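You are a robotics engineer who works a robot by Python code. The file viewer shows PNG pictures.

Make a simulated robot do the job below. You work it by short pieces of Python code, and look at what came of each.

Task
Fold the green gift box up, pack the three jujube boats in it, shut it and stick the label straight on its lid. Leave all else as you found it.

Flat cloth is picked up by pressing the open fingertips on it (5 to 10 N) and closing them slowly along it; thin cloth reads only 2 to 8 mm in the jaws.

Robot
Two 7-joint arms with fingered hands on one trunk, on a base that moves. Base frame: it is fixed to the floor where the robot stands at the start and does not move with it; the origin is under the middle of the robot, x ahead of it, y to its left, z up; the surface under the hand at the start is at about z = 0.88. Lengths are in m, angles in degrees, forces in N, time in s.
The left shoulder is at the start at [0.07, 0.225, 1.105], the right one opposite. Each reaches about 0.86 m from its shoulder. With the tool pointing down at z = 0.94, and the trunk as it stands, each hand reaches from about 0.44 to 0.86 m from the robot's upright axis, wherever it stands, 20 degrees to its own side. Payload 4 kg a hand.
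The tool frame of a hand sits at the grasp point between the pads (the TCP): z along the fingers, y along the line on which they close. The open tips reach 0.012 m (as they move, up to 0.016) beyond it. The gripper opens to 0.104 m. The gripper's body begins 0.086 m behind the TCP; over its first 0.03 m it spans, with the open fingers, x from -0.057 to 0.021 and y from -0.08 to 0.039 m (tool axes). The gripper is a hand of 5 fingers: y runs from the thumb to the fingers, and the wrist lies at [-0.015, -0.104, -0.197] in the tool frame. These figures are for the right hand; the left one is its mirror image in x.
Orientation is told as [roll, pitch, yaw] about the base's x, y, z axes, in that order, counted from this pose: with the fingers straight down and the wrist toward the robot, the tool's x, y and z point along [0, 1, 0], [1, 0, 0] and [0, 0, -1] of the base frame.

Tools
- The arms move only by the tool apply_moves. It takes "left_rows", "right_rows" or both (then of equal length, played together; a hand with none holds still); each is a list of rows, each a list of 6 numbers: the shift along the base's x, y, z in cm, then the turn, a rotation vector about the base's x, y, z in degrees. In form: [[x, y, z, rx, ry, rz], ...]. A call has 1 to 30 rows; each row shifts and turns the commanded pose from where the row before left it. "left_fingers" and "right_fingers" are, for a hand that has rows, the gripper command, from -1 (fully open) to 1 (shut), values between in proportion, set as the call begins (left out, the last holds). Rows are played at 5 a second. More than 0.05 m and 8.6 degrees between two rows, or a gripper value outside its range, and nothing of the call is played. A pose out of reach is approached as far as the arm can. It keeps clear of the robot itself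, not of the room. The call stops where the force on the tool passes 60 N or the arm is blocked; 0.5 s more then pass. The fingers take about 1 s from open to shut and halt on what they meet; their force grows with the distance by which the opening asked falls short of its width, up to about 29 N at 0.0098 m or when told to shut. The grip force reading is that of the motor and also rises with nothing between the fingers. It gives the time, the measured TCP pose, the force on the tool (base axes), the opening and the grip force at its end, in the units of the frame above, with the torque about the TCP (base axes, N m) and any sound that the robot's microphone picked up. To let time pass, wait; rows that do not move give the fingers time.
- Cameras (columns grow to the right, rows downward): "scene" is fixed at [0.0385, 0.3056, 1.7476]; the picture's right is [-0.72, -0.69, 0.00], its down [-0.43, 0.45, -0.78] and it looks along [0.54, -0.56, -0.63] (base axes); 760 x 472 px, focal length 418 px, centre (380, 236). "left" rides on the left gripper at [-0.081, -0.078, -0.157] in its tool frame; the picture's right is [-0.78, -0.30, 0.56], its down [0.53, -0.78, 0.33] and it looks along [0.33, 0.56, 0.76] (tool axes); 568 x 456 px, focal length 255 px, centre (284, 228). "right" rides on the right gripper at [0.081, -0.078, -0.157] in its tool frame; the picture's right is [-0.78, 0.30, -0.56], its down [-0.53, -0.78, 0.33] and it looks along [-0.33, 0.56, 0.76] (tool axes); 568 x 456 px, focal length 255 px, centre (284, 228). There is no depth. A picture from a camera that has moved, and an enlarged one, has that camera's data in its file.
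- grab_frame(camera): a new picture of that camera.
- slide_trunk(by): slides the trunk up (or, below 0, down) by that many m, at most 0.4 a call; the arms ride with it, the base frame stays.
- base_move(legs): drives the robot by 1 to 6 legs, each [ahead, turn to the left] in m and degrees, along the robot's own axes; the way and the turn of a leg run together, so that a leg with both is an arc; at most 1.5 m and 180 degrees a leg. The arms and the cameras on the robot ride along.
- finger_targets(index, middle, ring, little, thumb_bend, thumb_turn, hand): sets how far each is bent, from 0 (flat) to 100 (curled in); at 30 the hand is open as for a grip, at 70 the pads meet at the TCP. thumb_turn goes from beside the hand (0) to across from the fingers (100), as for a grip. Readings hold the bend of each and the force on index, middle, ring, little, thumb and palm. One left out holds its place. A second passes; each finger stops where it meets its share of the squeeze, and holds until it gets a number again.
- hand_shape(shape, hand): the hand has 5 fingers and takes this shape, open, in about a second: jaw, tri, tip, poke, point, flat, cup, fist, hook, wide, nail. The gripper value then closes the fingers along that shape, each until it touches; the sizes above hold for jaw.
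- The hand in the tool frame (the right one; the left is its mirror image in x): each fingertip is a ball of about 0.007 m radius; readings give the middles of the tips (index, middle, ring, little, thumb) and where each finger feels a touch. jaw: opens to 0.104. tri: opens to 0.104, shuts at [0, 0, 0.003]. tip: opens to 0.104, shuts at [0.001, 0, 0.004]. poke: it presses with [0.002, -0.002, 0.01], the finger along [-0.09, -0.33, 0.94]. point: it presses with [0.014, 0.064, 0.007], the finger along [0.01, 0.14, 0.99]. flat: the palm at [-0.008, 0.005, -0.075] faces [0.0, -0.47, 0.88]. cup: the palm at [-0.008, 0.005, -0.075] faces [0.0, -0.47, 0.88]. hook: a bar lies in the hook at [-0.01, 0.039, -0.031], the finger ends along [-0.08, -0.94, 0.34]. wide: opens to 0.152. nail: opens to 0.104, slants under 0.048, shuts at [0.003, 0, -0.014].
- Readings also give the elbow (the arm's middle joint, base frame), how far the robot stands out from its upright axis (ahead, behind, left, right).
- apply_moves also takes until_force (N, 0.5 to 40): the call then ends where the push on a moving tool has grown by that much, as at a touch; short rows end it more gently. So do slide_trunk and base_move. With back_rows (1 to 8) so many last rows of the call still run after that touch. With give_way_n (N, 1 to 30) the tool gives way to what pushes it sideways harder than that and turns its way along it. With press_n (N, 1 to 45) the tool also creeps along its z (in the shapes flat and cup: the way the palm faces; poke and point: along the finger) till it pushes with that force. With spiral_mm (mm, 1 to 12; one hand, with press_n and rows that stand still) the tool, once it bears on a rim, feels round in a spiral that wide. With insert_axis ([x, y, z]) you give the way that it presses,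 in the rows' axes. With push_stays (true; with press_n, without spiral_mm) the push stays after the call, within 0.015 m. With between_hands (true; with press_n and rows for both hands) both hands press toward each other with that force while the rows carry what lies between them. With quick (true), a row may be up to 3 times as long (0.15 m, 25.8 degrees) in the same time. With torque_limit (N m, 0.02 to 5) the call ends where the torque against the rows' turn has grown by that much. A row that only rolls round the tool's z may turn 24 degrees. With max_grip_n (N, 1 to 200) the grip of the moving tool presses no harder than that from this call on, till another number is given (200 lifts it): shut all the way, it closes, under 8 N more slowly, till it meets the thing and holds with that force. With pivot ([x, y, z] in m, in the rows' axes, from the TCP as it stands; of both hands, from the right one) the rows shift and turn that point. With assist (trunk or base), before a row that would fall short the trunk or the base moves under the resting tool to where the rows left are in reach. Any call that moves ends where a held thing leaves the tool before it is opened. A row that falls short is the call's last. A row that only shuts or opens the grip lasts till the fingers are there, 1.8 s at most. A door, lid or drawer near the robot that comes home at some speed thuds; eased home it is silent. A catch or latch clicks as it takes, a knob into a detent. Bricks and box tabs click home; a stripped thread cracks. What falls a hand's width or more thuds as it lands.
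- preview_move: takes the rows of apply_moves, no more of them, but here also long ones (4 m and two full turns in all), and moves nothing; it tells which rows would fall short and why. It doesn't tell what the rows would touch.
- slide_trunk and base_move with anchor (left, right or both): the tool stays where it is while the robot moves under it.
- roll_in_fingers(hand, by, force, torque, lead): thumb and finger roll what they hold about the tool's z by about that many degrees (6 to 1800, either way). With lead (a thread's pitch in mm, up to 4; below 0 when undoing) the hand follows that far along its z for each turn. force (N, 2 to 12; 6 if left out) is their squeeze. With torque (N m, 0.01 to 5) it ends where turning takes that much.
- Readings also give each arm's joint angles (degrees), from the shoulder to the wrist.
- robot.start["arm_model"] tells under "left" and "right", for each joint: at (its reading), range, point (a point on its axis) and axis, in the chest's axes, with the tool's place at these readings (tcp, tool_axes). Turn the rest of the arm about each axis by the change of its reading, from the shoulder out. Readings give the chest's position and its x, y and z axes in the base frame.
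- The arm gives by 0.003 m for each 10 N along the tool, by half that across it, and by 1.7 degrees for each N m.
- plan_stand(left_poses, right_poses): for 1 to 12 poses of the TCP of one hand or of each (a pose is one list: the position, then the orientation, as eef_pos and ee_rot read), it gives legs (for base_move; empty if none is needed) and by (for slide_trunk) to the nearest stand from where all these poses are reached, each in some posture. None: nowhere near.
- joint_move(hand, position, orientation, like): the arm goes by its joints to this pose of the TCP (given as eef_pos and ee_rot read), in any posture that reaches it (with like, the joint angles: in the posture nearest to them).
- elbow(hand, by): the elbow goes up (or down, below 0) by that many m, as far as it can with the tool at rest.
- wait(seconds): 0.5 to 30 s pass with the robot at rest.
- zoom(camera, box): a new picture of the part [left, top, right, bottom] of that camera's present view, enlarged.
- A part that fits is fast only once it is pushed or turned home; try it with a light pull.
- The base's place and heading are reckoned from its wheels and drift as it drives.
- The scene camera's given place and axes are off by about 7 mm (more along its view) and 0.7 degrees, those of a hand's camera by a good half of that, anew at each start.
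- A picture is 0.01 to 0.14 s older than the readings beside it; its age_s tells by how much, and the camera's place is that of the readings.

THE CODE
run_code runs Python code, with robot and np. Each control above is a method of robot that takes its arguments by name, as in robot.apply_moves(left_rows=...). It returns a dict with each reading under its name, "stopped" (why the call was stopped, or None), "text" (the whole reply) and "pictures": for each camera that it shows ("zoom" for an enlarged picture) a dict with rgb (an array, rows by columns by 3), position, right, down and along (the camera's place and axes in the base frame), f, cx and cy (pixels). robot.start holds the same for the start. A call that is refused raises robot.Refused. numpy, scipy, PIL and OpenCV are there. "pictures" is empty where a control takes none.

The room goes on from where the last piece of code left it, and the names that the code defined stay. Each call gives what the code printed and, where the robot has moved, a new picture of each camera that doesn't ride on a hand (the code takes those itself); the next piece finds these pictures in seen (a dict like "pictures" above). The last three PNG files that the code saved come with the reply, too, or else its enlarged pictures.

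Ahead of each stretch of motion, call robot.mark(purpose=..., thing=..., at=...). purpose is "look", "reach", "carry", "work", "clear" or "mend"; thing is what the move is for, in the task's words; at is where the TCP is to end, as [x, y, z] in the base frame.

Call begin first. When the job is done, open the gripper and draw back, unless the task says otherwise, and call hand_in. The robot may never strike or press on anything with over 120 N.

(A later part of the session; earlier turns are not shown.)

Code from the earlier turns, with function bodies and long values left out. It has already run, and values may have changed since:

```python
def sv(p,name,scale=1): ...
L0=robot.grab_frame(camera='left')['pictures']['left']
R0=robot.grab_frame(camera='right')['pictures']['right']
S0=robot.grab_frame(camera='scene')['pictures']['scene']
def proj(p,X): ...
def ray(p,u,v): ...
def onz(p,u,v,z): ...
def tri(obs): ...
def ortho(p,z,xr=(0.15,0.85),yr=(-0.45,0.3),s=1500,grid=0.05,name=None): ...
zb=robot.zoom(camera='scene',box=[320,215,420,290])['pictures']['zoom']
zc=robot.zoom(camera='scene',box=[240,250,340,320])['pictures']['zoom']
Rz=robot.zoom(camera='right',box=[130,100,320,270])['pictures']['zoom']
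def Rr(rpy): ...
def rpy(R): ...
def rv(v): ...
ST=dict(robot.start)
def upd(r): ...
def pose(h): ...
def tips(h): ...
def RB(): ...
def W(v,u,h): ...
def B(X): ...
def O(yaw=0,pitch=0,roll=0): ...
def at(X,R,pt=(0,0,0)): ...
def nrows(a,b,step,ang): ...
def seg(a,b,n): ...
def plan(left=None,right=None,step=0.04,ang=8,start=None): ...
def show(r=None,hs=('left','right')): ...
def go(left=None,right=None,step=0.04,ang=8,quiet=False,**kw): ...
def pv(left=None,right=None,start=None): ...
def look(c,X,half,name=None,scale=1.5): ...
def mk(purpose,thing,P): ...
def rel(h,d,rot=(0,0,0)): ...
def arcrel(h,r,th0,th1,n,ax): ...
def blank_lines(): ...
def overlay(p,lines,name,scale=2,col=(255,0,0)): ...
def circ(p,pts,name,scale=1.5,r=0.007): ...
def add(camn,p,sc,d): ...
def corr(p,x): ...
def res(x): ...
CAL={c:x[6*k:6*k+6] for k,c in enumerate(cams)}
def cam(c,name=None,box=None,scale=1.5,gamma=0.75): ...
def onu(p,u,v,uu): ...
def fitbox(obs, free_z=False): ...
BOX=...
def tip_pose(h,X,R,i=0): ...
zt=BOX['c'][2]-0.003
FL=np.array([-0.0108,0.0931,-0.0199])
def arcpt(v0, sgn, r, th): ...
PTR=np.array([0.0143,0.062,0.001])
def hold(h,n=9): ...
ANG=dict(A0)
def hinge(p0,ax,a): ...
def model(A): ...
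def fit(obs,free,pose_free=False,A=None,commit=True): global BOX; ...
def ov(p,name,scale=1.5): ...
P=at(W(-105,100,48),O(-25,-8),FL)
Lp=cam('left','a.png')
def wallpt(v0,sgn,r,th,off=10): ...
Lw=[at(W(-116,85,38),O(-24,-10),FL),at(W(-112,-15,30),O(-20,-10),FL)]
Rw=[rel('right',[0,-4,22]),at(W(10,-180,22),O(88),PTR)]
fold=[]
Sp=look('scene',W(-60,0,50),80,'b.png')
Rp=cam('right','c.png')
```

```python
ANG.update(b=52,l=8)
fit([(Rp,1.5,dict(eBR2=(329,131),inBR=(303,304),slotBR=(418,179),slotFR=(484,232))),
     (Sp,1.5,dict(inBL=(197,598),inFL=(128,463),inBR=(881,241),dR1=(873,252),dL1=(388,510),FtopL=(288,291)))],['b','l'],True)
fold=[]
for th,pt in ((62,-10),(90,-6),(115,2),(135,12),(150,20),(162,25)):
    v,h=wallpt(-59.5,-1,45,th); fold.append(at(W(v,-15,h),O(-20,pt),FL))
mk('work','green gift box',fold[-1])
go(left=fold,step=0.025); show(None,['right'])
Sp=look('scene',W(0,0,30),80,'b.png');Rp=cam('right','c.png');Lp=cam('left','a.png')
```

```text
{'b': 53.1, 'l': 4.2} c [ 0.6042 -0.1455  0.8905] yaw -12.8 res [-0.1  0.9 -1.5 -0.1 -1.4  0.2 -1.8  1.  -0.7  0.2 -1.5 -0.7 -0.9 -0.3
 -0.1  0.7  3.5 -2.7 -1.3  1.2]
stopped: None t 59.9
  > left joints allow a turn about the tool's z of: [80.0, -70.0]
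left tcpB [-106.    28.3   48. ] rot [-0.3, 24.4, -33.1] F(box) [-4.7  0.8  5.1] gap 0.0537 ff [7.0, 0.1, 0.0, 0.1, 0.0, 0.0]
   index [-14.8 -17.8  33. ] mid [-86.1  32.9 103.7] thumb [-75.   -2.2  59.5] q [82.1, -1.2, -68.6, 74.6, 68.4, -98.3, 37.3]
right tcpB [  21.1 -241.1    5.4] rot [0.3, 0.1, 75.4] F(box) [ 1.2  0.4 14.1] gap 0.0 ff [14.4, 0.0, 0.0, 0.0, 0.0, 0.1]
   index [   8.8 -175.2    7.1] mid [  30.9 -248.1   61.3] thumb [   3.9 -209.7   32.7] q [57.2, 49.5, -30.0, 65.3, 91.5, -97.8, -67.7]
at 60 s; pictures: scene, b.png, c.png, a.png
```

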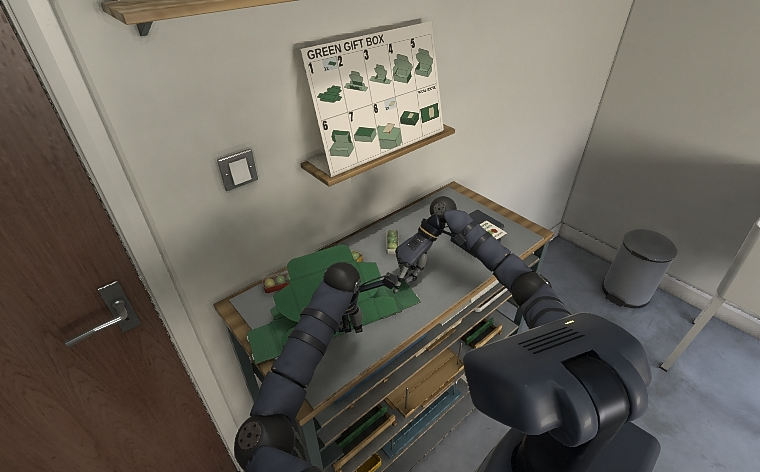

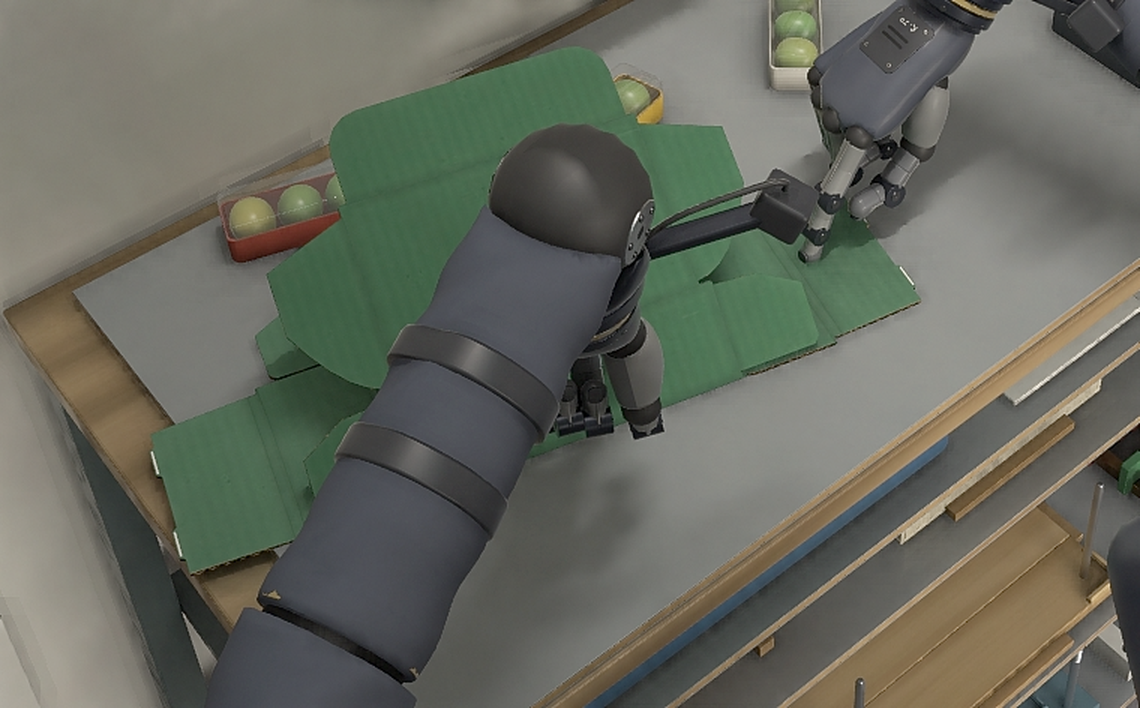

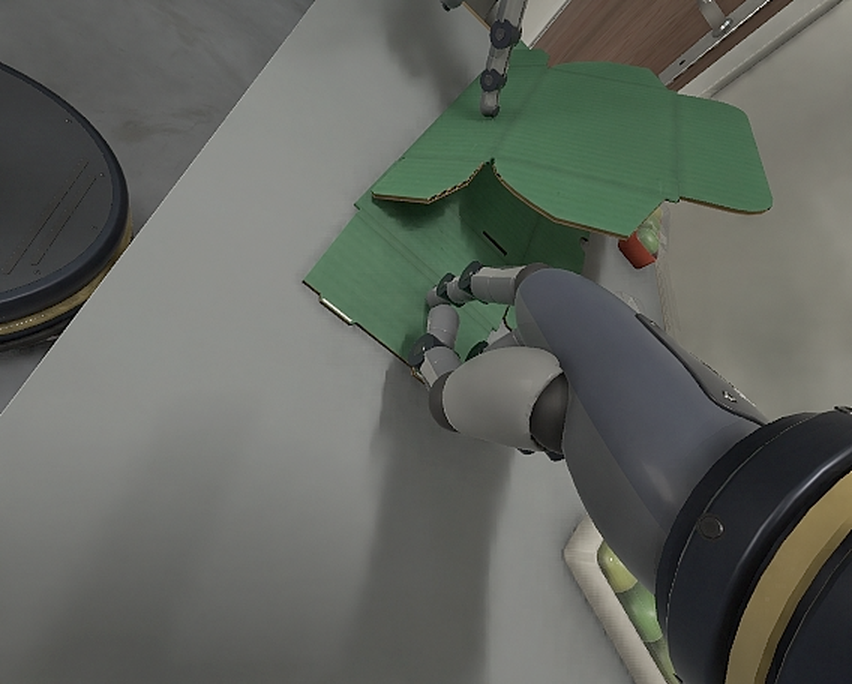

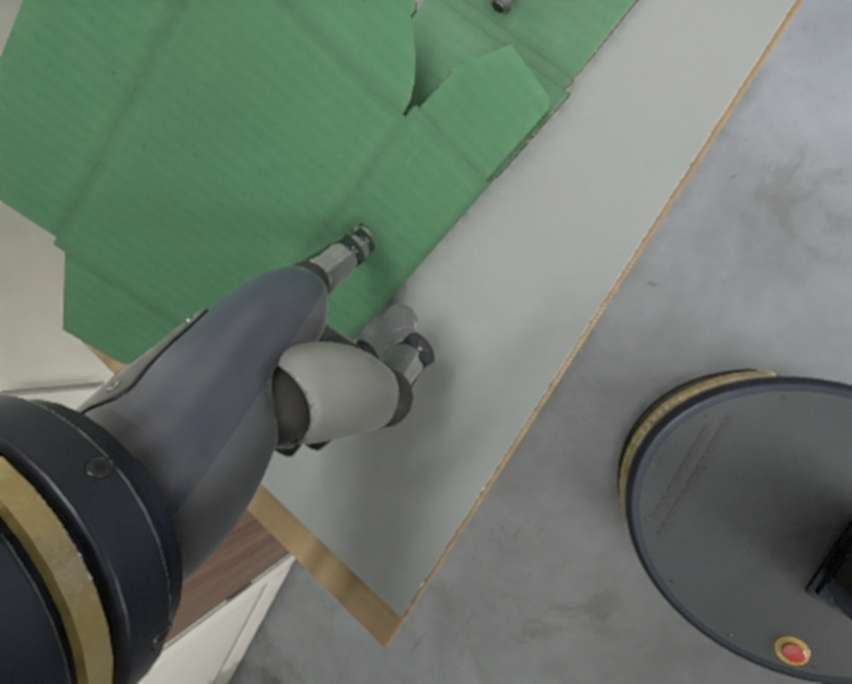

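```python
ANG.update(b=147,l=5)
fit([(Rp,1.5,dict(eBR2=(430,203),eBR3=(373,198),inBR=(303,282),slotFR=(495,243),dR1=(627,237),lidtipR=(680,201))),
     (Sp,1.5,dict(inBL=(191,572),inFL=(151,434),inBR=(920,301),dR1=(722,127),dL1=(266,272)))],['b','l'],True)
P,_=model(ANG)
for n in('tkR','tkR0','tkL','dR1'): print(n,np.round(W(*P[n]),3))
zbc=corr(zb,CAL['scene']); zcc=corr(zc,CAL['scene']); R0c=corr(Rz,CAL['right'])
# yellow boat: rim corners
print('yellow near-left rim',tri([(zbc,316/1.5,541/1.5),(R0c,835/2,48/2)]))
print('yellow near-right rim',tri([(zbc,498/1.5,378/1.5),(R0c,1073/2,221/2)]))
print('yellow near-left foot',onz(zbc,318/1.5,590/1.5,zt),'right foot',onz(zbc,499/1.5,430/1.5,zt),'far-left foot',onz(zbc,232/1.5,548/1.5,zt))
```

```text
{'b': 137.6, 'l': 7.1} c [ 0.6314 -0.1481  0.8905] yaw -20.7 res [-3.9  0.8 -3.2 -0.5  0.2  1.3  0.2  1.9 -0.4 -0.3 -1.9 -1.3 -0.6 -0.9
 -0.8 -0.7 -1.1 -2.9 -0.5  0.4  0.9  2.2]
tkR [ 0.715 -0.254  1.023]
tkR0 [ 0.694 -0.266  1.012]
tkL [ 0.764 -0.123  1.023]
dR1 [ 0.632 -0.299  0.979]
yellow near-left rim (array([ 0.72556226, -0.26010166,  0.91063588]), [array([ 0.1, -0. ]), array([0.1, 0. ])])
yellow near-right rim (array([ 0.73934837, -0.35218893,  0.91061027]), [array([ 0.2, -0.6]), array([-0.4,  0.1])])
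yellow near-left foot [ 0.72799316 -0.26130117  0.88746446] right foot [ 0.74005096 -0.35225911  0.88746446] far-left foot [ 0.76170503 -0.2556634   0.88746446]
at 60 s; pictures: none, as the robot has not moved
```

```python
show(None,['left'])
t=B(tips('left')[0]); d=np.array([t[0]+59.5,t[2]]); rr=np.hypot(*d); ph=np.degrees(np.arctan2(d[1],-d[0])); print(rr,ph)
w=[]
for dth in (8,16,23):
    a=np.radians(ph+dth); w.append(rel('left',[-rr*np.cos(a)-d[0],0,rr*np.sin(a)-d[1]]))
mk('work','green gift box',w[-1])
go(left=w,step=0.008)
r=upd(robot.wait(seconds=1)); print(ST['left_ft_force'],ST['left_finger forces'])
r=upd(robot.wait(seconds=3)); print(ST['left_ft_force'],ST['left_finger forces'])
Sp=look('scene',W(0,0,30),80,'b.png');Rp=cam('right','c.png');Lp=cam('left','a.png')
```

```text
left tcpB [-135.3    6.3   48. ] rot [-0.3, 24.4, -33.1] F(box) [-4.8  0.1  5.1] gap 0.0537 ff [7.0, 0.1, 0.0, 0.1, 0.0, 0.0]
   index [-38.6 -26.8  33. ] mid [-116.2   13.6  103.7] thumb [-100.4  -19.6   59.5] q [82.1, -1.2, -68.6, 74.6, 68.4, -98.3, 37.3]
39.06161799004235 122.34744349944204
stopped: None t 61.0
  > left joints allow a turn about the tool's z of: [80.0, -60.0]
left tcpB [-126.7    5.    44.8] rot [-0.4, 22.5, -33.5] F(box) [-15.7   3.8  15.8] gap 0.0528 ff [21.5, 0.0, 0.0, 0.0, 0.1, 0.1]
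   index [-29.8 -28.9  33.2] mid [-109.3   12.7  101. ] thumb [-92.3 -21.   57.6] q [85.2, -0.4, -73.9, 73.3, 72.0, -92.5, 37.2]
[-9.8, 4.6, 10.1] [15.3, 0.0, 0.0, 0.0, 0.0, 0.0]
[-5.8, 3.8, 7.7] [10.1, 0.0, 0.1, 0.1, 0.0, 0.0]
at 65 s; pictures: scene, b.png, c.png, a.png
```

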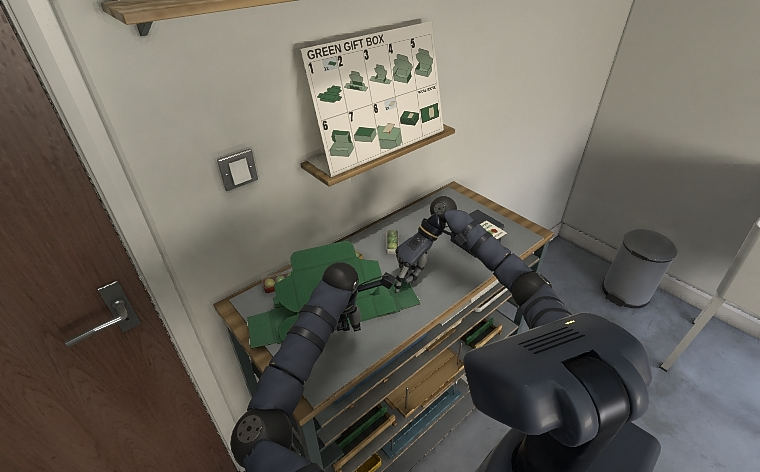

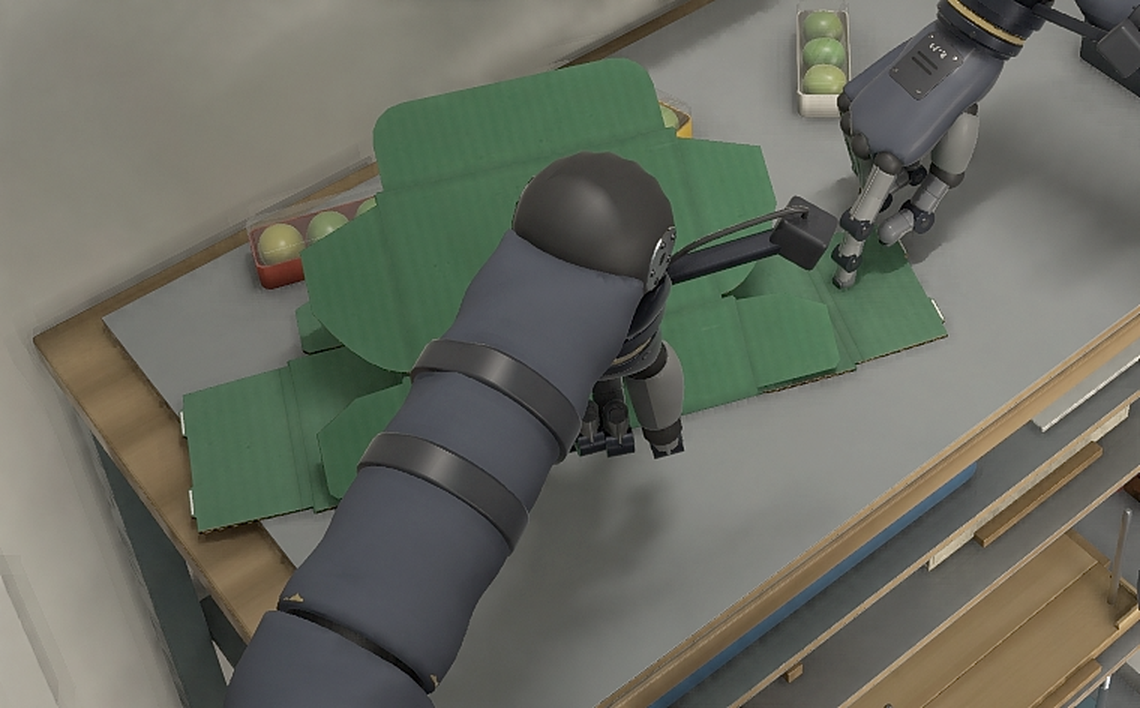

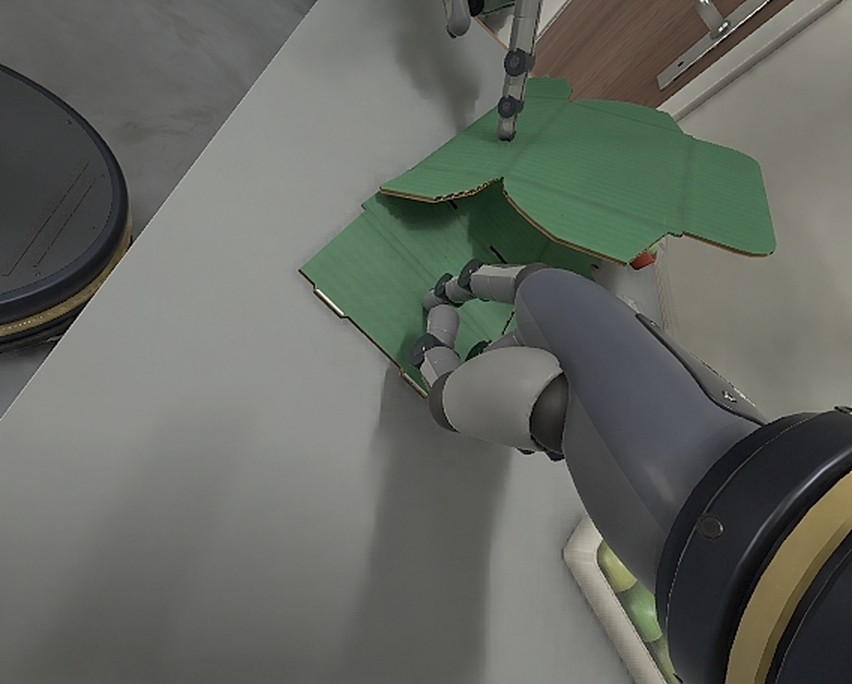

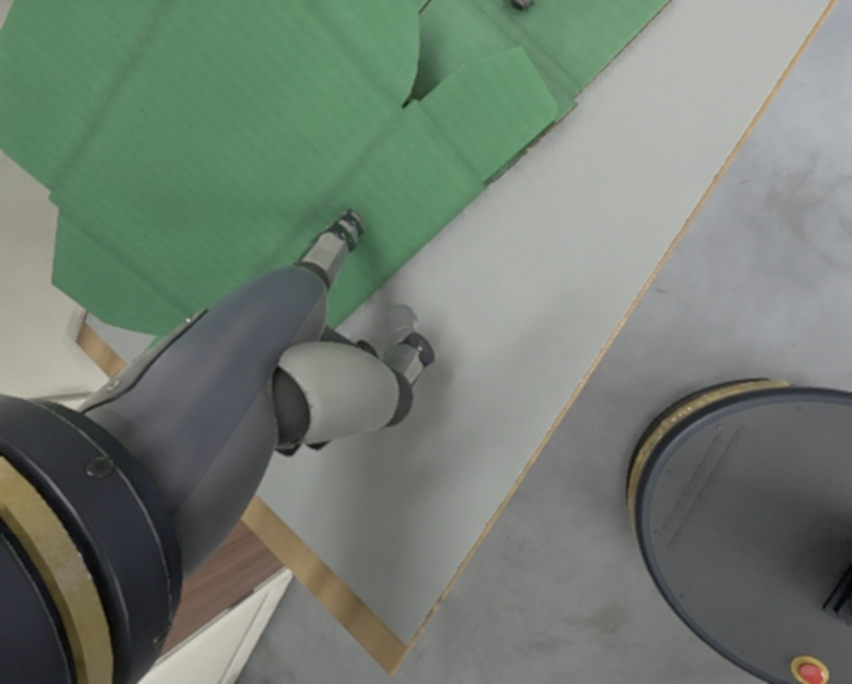

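```python
fit([(Rp,1.5,dict(eBR2=(436,202),eBR3=(381,191),inBR=(299,270),slotFR=(497,255),dR1=(627,263),lidtipR=(680,234))),
     (Sp,1.5,dict(inBL=(198,531),inFL=(184,394),inBR=(947,335),dR1=(760,146),dL1=(302,252)))],['b','l'],True)
w=[rel('left',[-18,0,14]),rel('left',[-45,5,14],[0,-10,0]),rel('left',[-85,25,10],[0,-22,0])]
mk('clear','green gift box',w[-1])
go(left=w,step=0.03)
Sp=look('scene',W(0,0,30),80,'b.png');Rp=cam('right','c.png');Lp=cam('left','a.png')
```

```text
{'b': 137.7, 'l': 10.2} c [ 0.6502 -0.1597  0.8905] yaw -27.8 res [-5.4  2.9 -3.9  3.8 -0.3  0.1  2.1  3.3 -3.1 -1.7 -2.5 -1.3  0.2 -1.7
 -0.9 -0.6 -0.8 -2.5 -0.   1.3 -0.9  1.1]
stopped: None t 67.3
  > left joints allow a turn about the tool's z of: [200.0, -130.0]
left tcpB [-228.    19.6   45. ] rot [1.8, 3.2, -32.2] F(box) [-0.6 -0.9 -0.6] gap 0.0503 ff [0.0, 0.1, 0.2, 0.1, 0.0, 0.0]
   index [-132.2   -0.9   63. ] mid [-231.5   28.9  103.5] thumb [-196.8   -1.7   69.4] q [80.0, 20.0, -73.6, 115.1, 56.9, -89.3, 56.6]
at 67 s; pictures: scene, b.png, c.png, a.png
```

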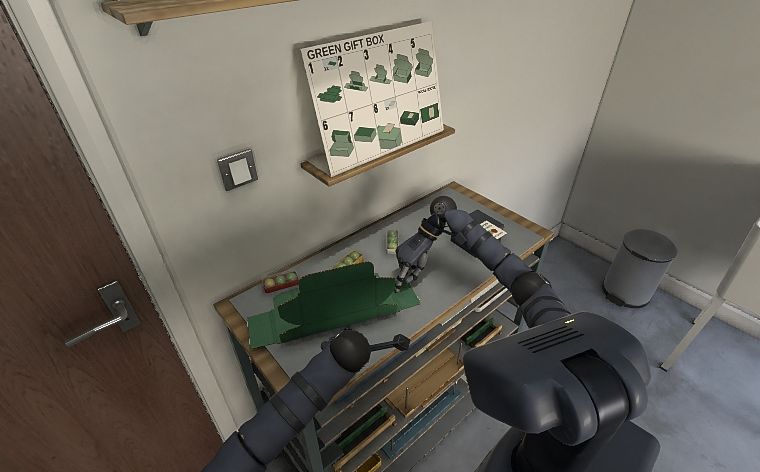

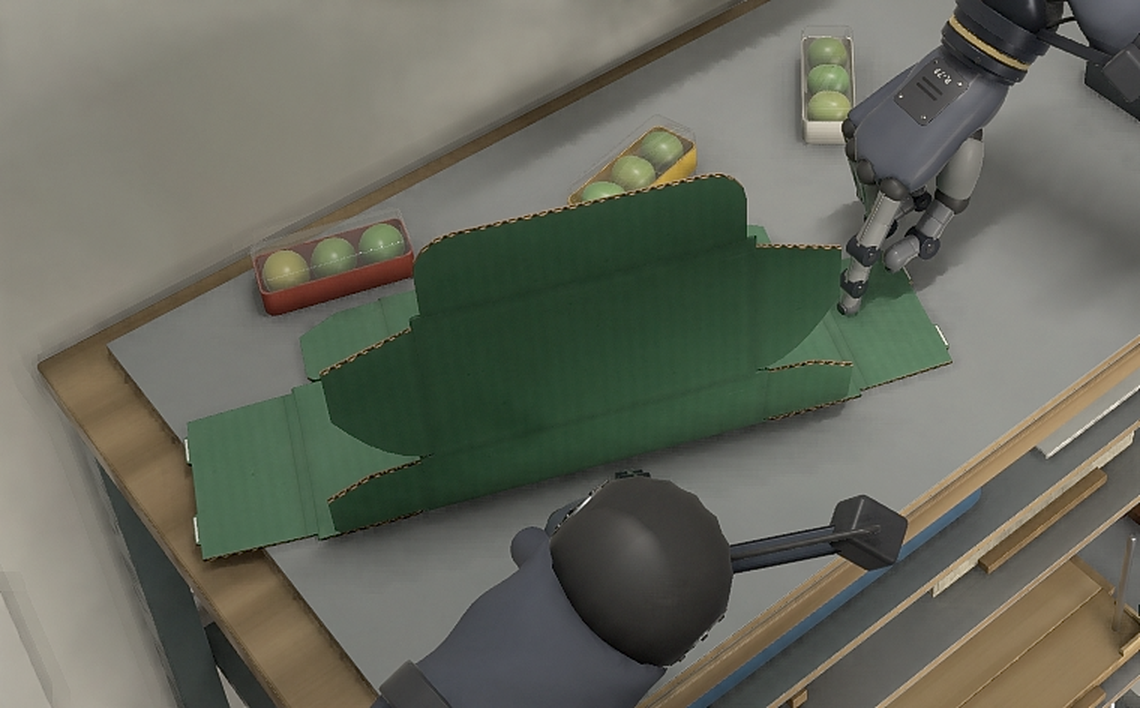

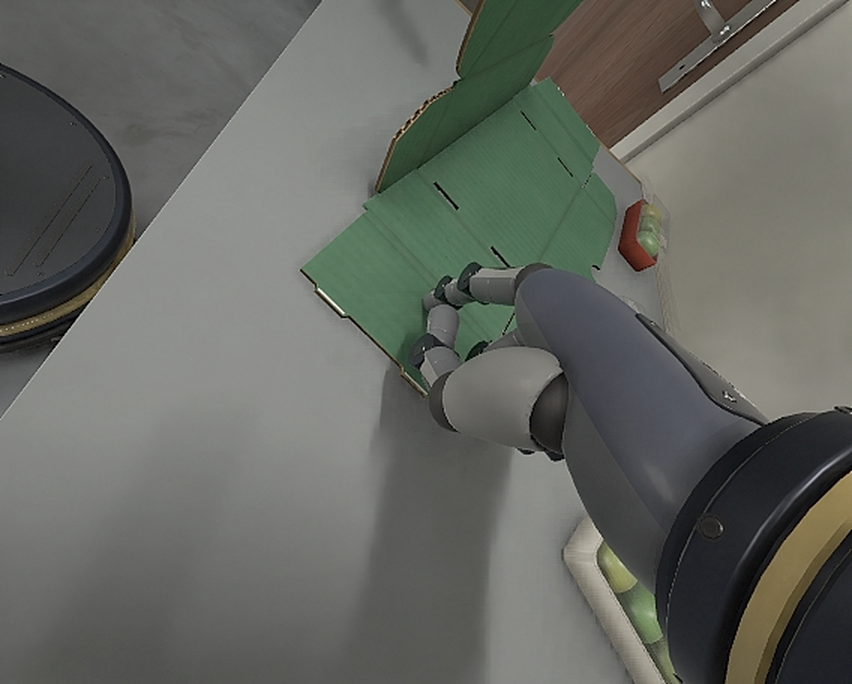

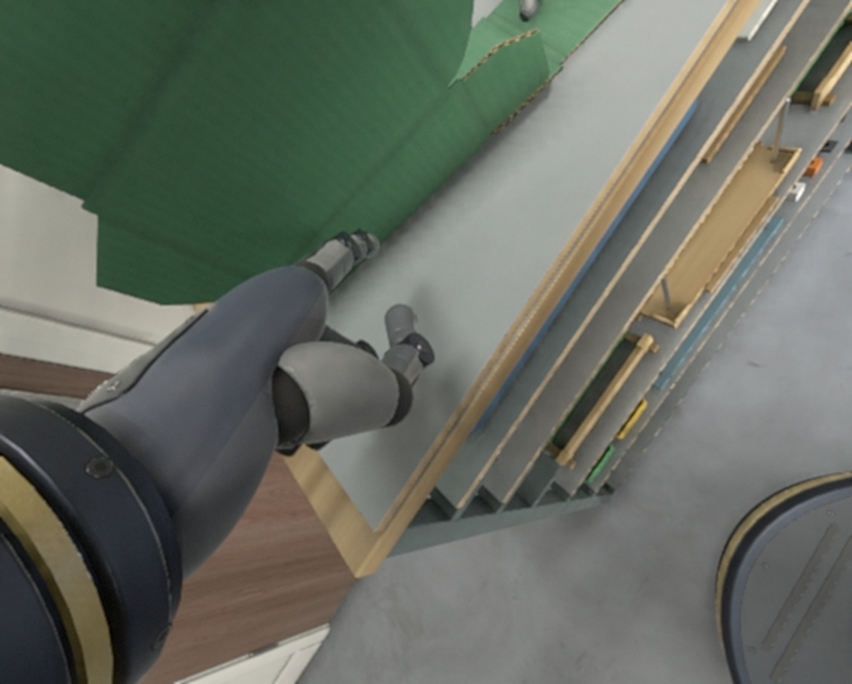

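```python
ANG.update(b=80,l=5)
fit([(Rp,1.5,dict(eBR2=(399,134),inBR=(301,270),slotFR=(500,257),slotBR=(447,195),slotBL=(528,120),slotFL=(565,166))),
     (Sp,1.5,dict(inBL=(203,557),inFL=(188,422),inBR=(951,362),dR1=(841,247),dL1=(324,372),eBL2=(330,501),eFL2=(301,338),eBR2=(851,364)))],['b','l'],True)
ov(Sp,'a.png');ov(Rp,'b.png')
for X in ([0.728,-0.2613,zt],[0.740,-0.352,zt],[0.7617,-0.2557,zt]): print(B(X))
print(np.round(onz(zcc,330/1.5,440/1.5,zt),3),np.round(onz(zcc,662/1.5,345/1.5,zt),3),B(onz(zcc,330/1.5,440/1.5,zt)),B(onz(zcc,662/1.5,345/1.5,zt)))
```

```text
{'b': 79.7, 'l': 8.1} c [ 0.648  -0.1587  0.8905] yaw -27.8 res [-3.4  3.1 -1.2 -1.4 -0.1  1.6 -1.7  0.8  0.7  0.2  0.1  0.7  0.2  0.4
 -0.3  0.3  0.6 -1.  -0.4 -0.1 -1.5  0.5 -1.2 -0.2 -0.8  0.7  0.5  0. ]
[118.6 -53.4  -3. ]
[ 171.5 -128.    -3. ]
[145.8 -32.7  -3. ]
[ 0.839 -0.069  0.887] [ 0.801 -0.156  0.887] [126.9 168.2  -3. ] [133.8  74.2  -3. ]
at 67 s; pictures: a.png, b.png
```

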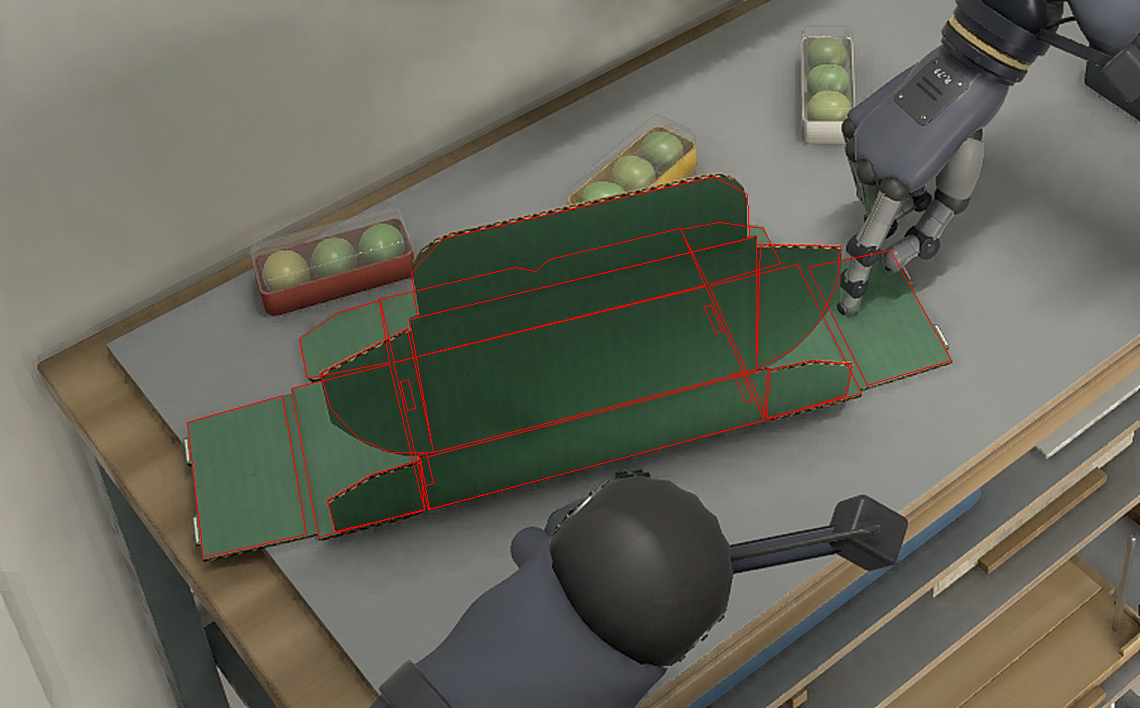

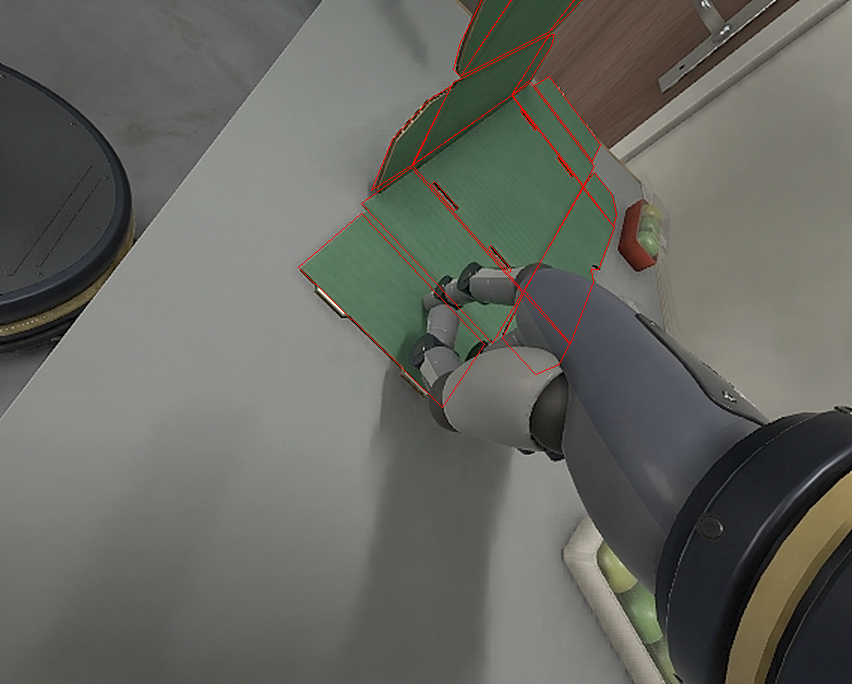

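```python
L0c=corr(L0,CAL['left']);S0c=corr(S0,CAL['scene'])
print(tri([(L0c,298/2,356/2),(S0c,68,344)]),tri([(L0c,365/2,262/2),(S0c,121,308)]))
print('shelf',tri([(S0c,329,184),(corr(R0,CAL['right']),1125/2,158/2)]))
print(ST['trunk travel left (down, up)'],ST['chest position'],ST['robot x, y, heading'])
PTL=np.array([-0.0143,0.062,0.001])
def plist(P): return [float(x) for x in list(P[0])+list(rpy(P[1]))]
print(robot.plan_stand(left_poses=[plist(at(W(-50,80,15),O(-98),PTL))],right_poses=[plist(at([0.70,-0.2,0.9],Rr([0,30,0]),[0,0.027,-0.0146]))])['text'])
```

```text
(array([0.89991608, 0.36003559, 1.01856634]), [array([0.2, 0.6]), array([-0. , -0.6])]) (array([0.92585373, 0.24076048, 1.02167582]), [array([0.9, 3.2]), array([ 0.2, -2.7])])
shelf (array([ 0.76118776, -0.38708568,  1.16261646]), [array([34. , -8.4]), array([-61.6, -65.8])])
[-0.603, 0.337] [-0.0016, 0.0001, 1.1067] [-0.0017, 0.001, 0.0]
legs: [[0.15, 0.0], [0.0, -15.0]]
by: 0.0
at 67 s; pictures: scene
```

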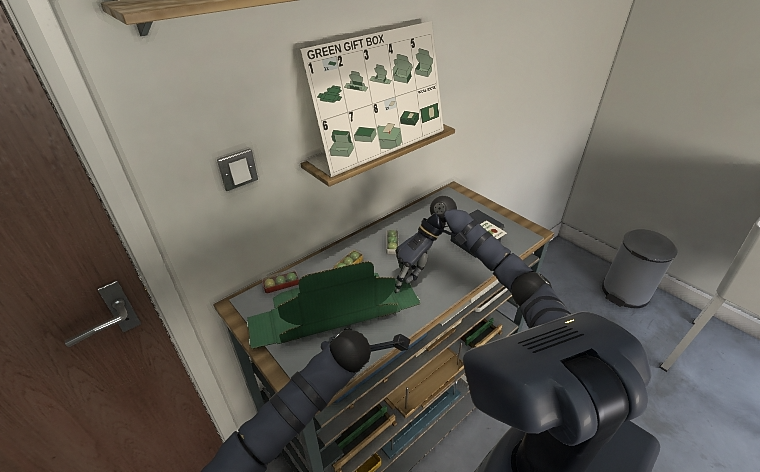

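```python
# wall shelf
def onwall(p,u,v,off=0):
    n=np.array([np.cos(np.radians(-5.7)),np.sin(np.radians(-5.7)),0]); p0=np.array([0.915,0.05,0])-off*n
    d=ray(p,u,v); return p['position']+d*((p0-p['position'])@n)/(d@n)
sb=onwall(S0c,301,165); print('shelf back-left',sb,'front-left',onz(S0c,329,184,sb[2]),'front-right',onz(S0c,455,132,sb[2]))
Rt=rv([0,0,-10]); tb=np.array([0.119,-0.0105,0])
post=at(W(-38,205,75),O(-96),PTL)
prep=(Rt.T@(post[0]-tb),Rt.T@post[1]); print(prep[0],rpy(prep[1]))
mid=at([0.50,0.06,0.975],Rr([0,0,-70]),PTL)
mk('mend','green gift box',post)
r=upd(robot.hand_shape(shape='point',hand='left'))
go(left=[mid,prep],right=[rel('right',[0,0,45]),rel('right',[0,0,75])])
r=upd(robot.base_move(legs=[[0.12,-10]])); show(r); print(ST['robot x, y, heading'],ST['chest position'])
Sp=look('scene',W(0,0,30),95); Rp=cam('right'); Lp=cam('left')
ov(Sp,'a.png');ov(Rp,'b.png');ov(Lp,'c.png')
```

```text
shelf back-left [ 0.88266549 -0.27395     1.19536941] front-left [ 0.75309383 -0.26057469  1.19536941] front-right [ 0.70136178 -0.72732134  1.19536941]
[0.61127307 0.20361748 0.96646446] [   0.            0.         -113.80192605]
stopped: None t 71.6
  > left joints allow a turn about the tool's z of: [20.0, -250.0]
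  > right joints allow a turn about the tool's z of: [240.0, -40.0]
left tcpB [-200.7  299.7   74.5] rot [0.1, -0.2, -113.9] F(box) [-0.6  0.3  0.1] gap 0.0 ff [0.0, 0.0, 0.0, 0.0, 0.1, 0.1]
   index [-211.   237.    75.2] mid [-190.5  308.   132.3] thumb [-216.6  267.3  101.3] q [83.7, 26.9, -60.0, 48.4, 105.7, -106.8, -85.8]
right tcpB [  39.6 -238.    71.9] rot [0.4, 2.2, 75.7] F(box) [ 0.4  1.1 -0.8] gap 0.0959 ff [0.0, 0.0, 0.0, 0.0, 0.0, 0.1]
   index [  12.8 -180.5   70. ] mid [  50.6 -240.1  128. ] thumb [  14.5 -211.2   98.1] q [65.8, 48.7, -30.5, 65.3, 90.2, -105.1, -62.9]
stopped: None t 73.5
left tcpB [-18.1 260.4  76.9] rot [0.1, -0.2, -123.9] F(box) [-0.6 -0.3  0.5] gap 0.0 ff [0.0, 0.0, 0.0, 0.1, 0.0, 0.0]
   index [-39.1 200.4  77.6] mid [ -6.5 266.8 134.7] thumb [-39.4 231.1 103.7] q [83.7, 26.9, -59.9, 48.4, 105.7, -106.9, -85.8]
right tcpB [ 125.  -309.9   75.3] rot [0.3, 2.1, 65.6] F(box) [-0.3 -0.1 -0.4] gap 0.0959 ff [0.0, 0.0, 0.1, 0.1, 0.0, 0.0]
   index [ 108.8 -248.7   73.5] mid [ 135.4 -314.1  131.4] thumb [ 105.  -279.3  101.5] q [65.8, 48.7, -30.4, 65.4, 90.3, -105.1, -62.8]
[0.1225, -0.0069, -10.1] [0.1194, -0.01, 1.1078]
at 74 s; pictures: scene, a.png, b.png, c.png
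```

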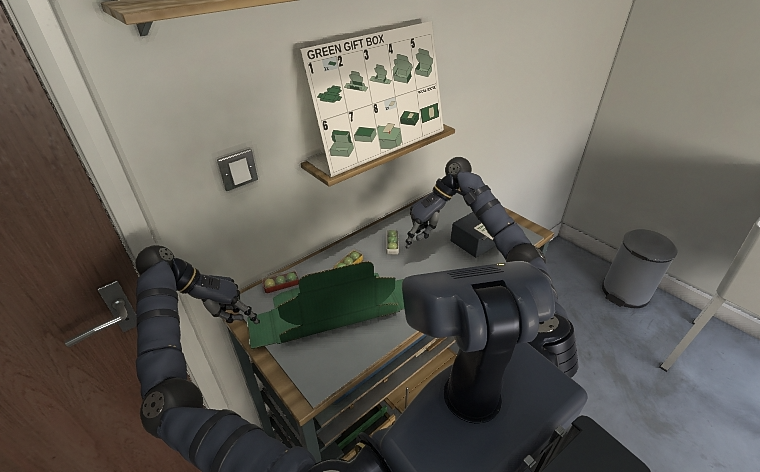

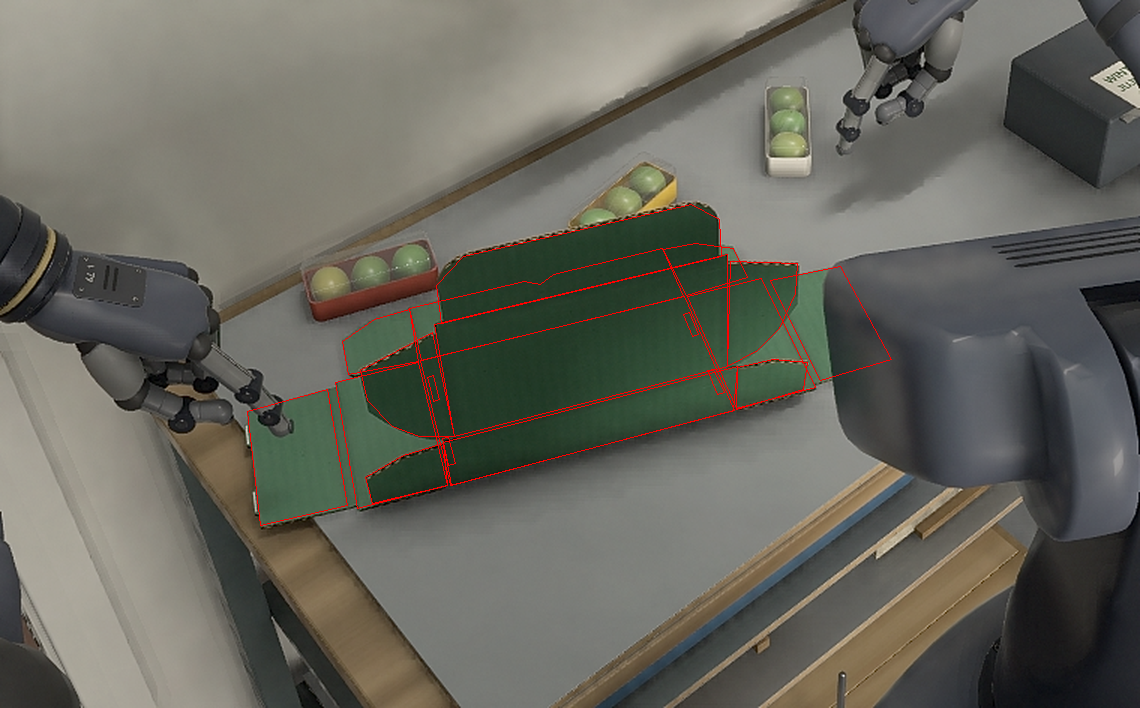

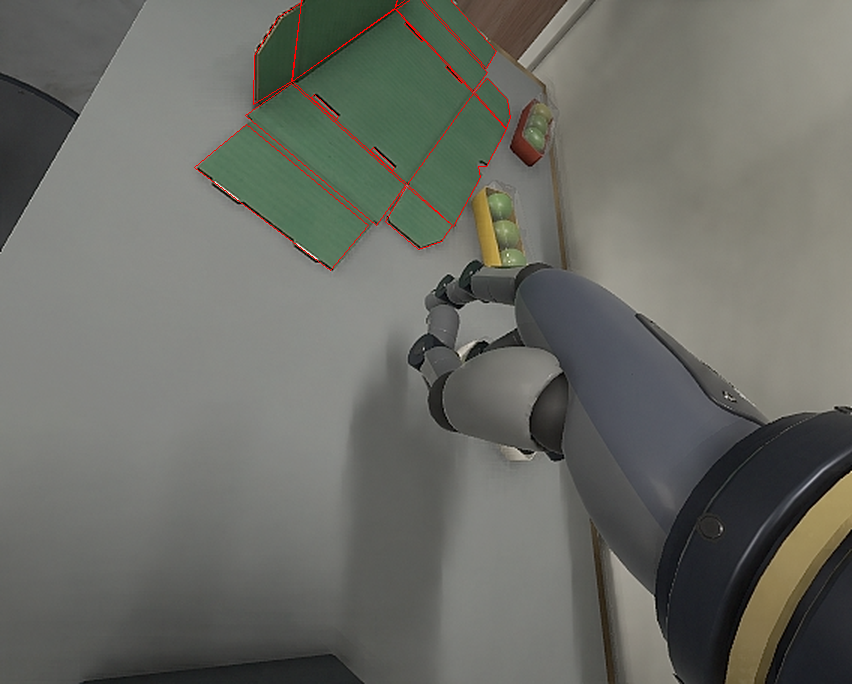

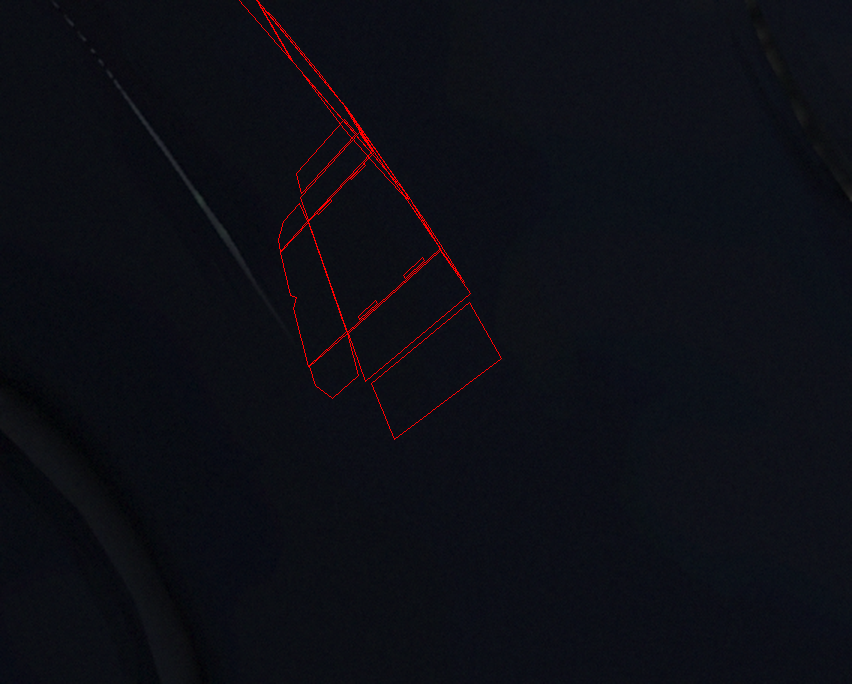

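```python
P0=W(-50,82,17); dirn=np.array([np.cos(np.radians(160)),np.sin(np.radians(160)),0])
w=[at(W(-30,110,55),O(-90),PTL),at(W(-36,82,20),O(-88),PTL),at(P0,O(-88),PTL)]
w2=[at(P0+dirn*0.05,Rr([0,0,-108]),PTL),at(P0+dirn*0.098,Rr([0,0,-99]),PTL)]
pv(left=w+w2)
mk('mend','green gift box',w2[-1])
go(left=w,quiet=True)
go(left=w2,step=0.015)
Sp=look('scene',W(-50,20,30),85,'a.png'); Rp=cam('right','b.png'); Lp=cam('left','c.png')
```

```text
every row is in reach
left fingertips at the last pose, as now bent (base frame): [[0.55, -0.03, 0.908], [0.585, 0.035, 0.965], [0.6, 0.036, 0.971], [0.612, 0.034, 0.975], [0.551, 0.002, 0.935]]
stopped: None t 77.3
  > left joints allow a turn about the tool's z of: [160.0, -170.0]
left tcpB [-156.6  131.4   18.9] rot [0.0, -0.4, -99.2] F(box) [ 0.1 -0.5  0.5] gap 0.0959 ff [0.4, 0.1, 0.0, 0.0, 0.0, 0.1]
   index [-149.9   67.6   19.5] mid [-148.8  142.2   76.7] thumb [-163.7   96.    45.9] q [63.8, 49.8, -57.8, 114.5, 98.0, -74.8, -30.7]
at 77 s; pictures: scene, a.png, b.png, c.png
```

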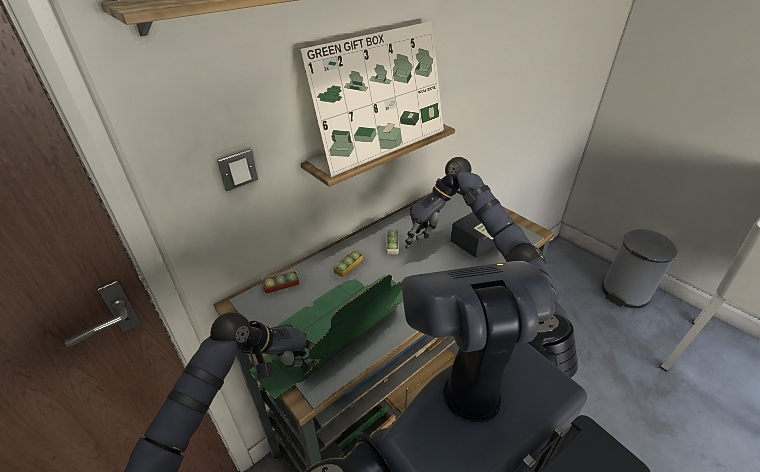

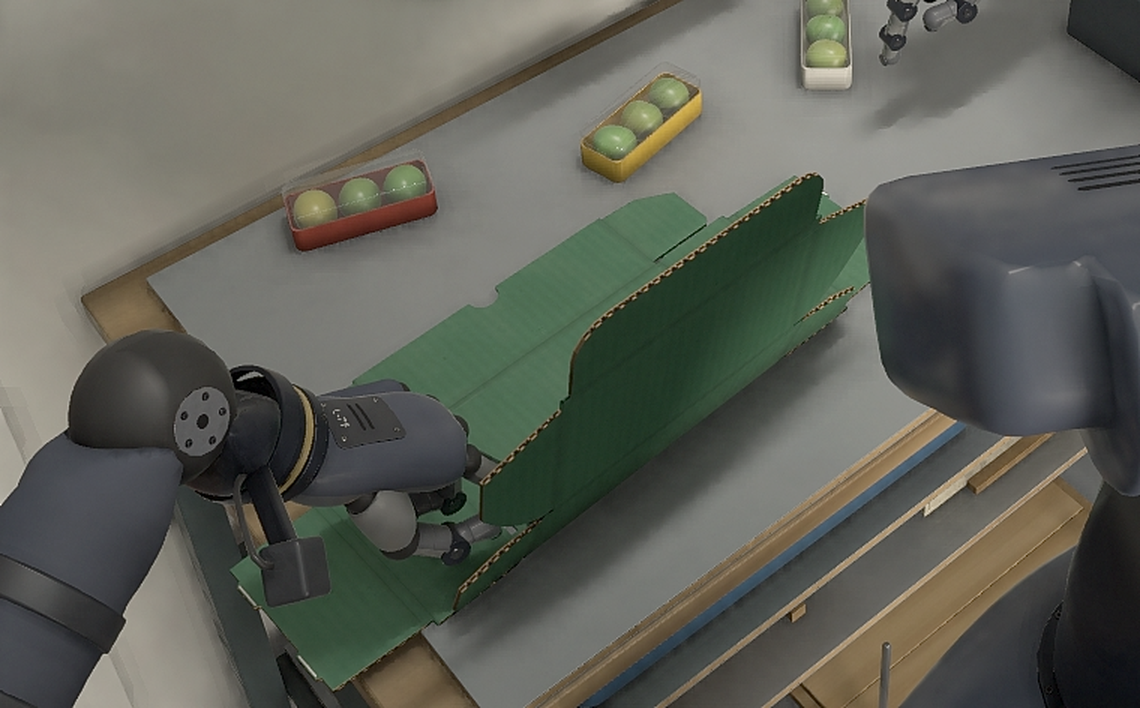

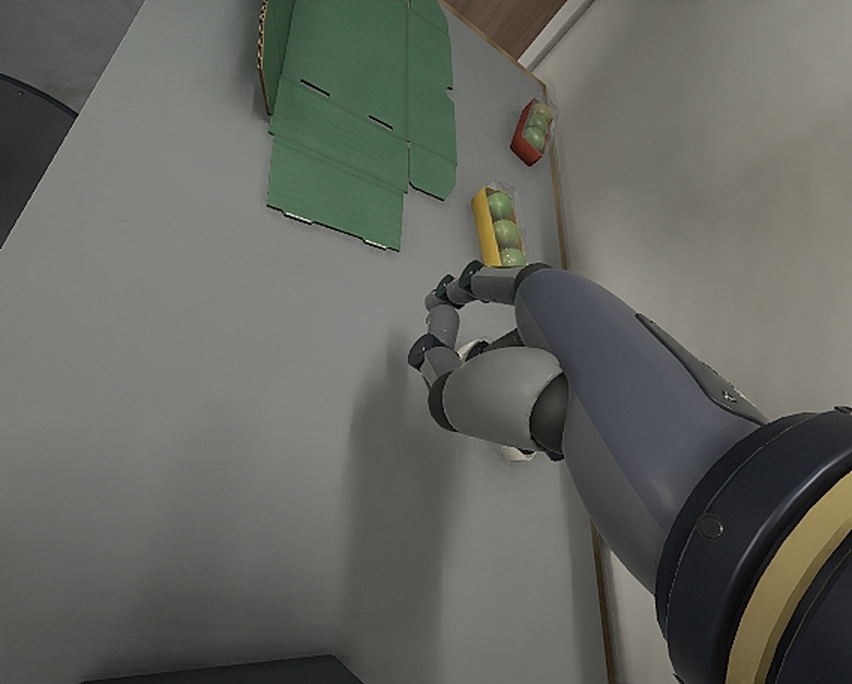

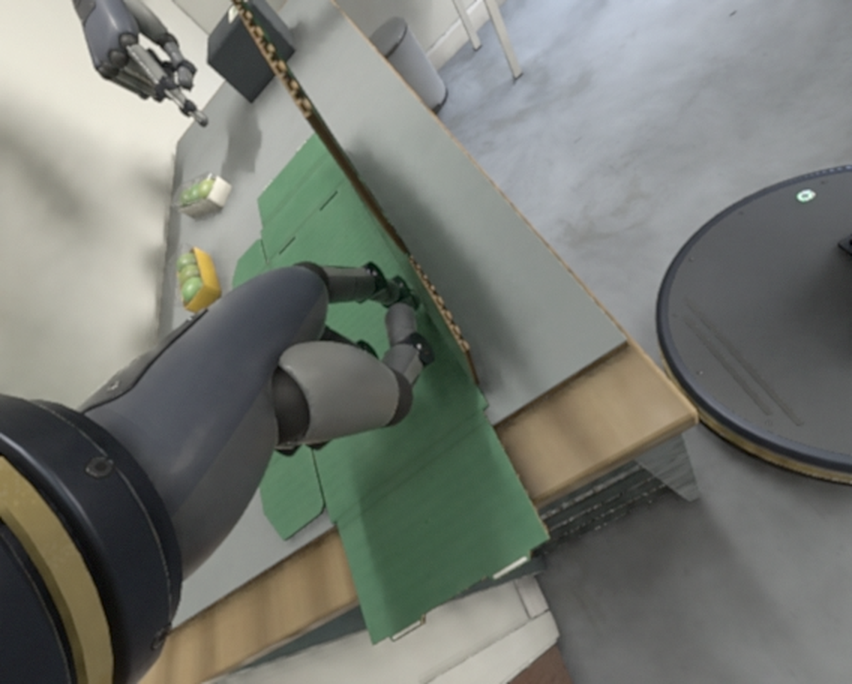

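```python
BOX=dict(c=np.array([0.6,-0.12,BOX['c'][2]]),yaw=-3)
fit([(Rp,1.5,dict(inBR=(267,205),inFR=(399,250),slotBR=(315,87),slotFR=(381,123),eFR3=(413,187),eFR2=(445,199))),
     (Lp,1.5,dict(inBL=(549,538),inFL=(374,643),eFL2=(285,540))),
     (Sp,1.5,dict(inBL=(333,688),inFL=(231,571),dL1=(482,487),eBL2=(459,591),eFR2=(674,193),nL=(470,305),nR=(495,288)))],['b','l'],True)
ov(Sp,'a.png');ov(Lp,'b.png');show(None)
```

```text
{'b': 69.2, 'l': 9.3} c [ 0.5996 -0.1213  0.8905] yaw -1.7 res [-0.4  0.1 -0.1  0.9  0.1  2.1 -0.6  0.6 -1.5 -0.5 -1.8  1.9 -0.4 -0.8
 -0.7  0.3  0.4 -0.4 -0.6  1.1 -1.3 -0.3  0.8 -0.7  0.1  0.  -1.5  1.1
 -2.8  1.  -0.8 -0. ]
left tcpB [-33.4 150.8  18.9] rot [0.0, -0.4, -99.2] F(box) [-0.1 -0.5  0.5] gap 0.0959 ff [0.4, 0.1, 0.0, 0.0, 0.0, 0.1]
   index [-55.5  90.6  19.5] mid [-21.6 157.2  76.7] thumb [-55.3 122.3  45.9] q [63.8, 49.8, -57.8, 114.5, 98.0, -74.8, -30.7]
right tcpB [  25.5 -369.5   75. ] rot [0.3, 2.1, 65.6] F(box) [-0.   0.5 -0.6] gap 0.0959 ff [0.0, 0.1, 0.0, 0.0, 0.0, 0.0]
   index [  37.9 -307.3   73.2] mid [  33.  -377.7  131.1] thumb [  21.  -333.1  101.2] q [65.8, 48.7, -30.4, 65.4, 90.3, -105.2, -62.7]
at 77 s; pictures: a.png, b.png
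```

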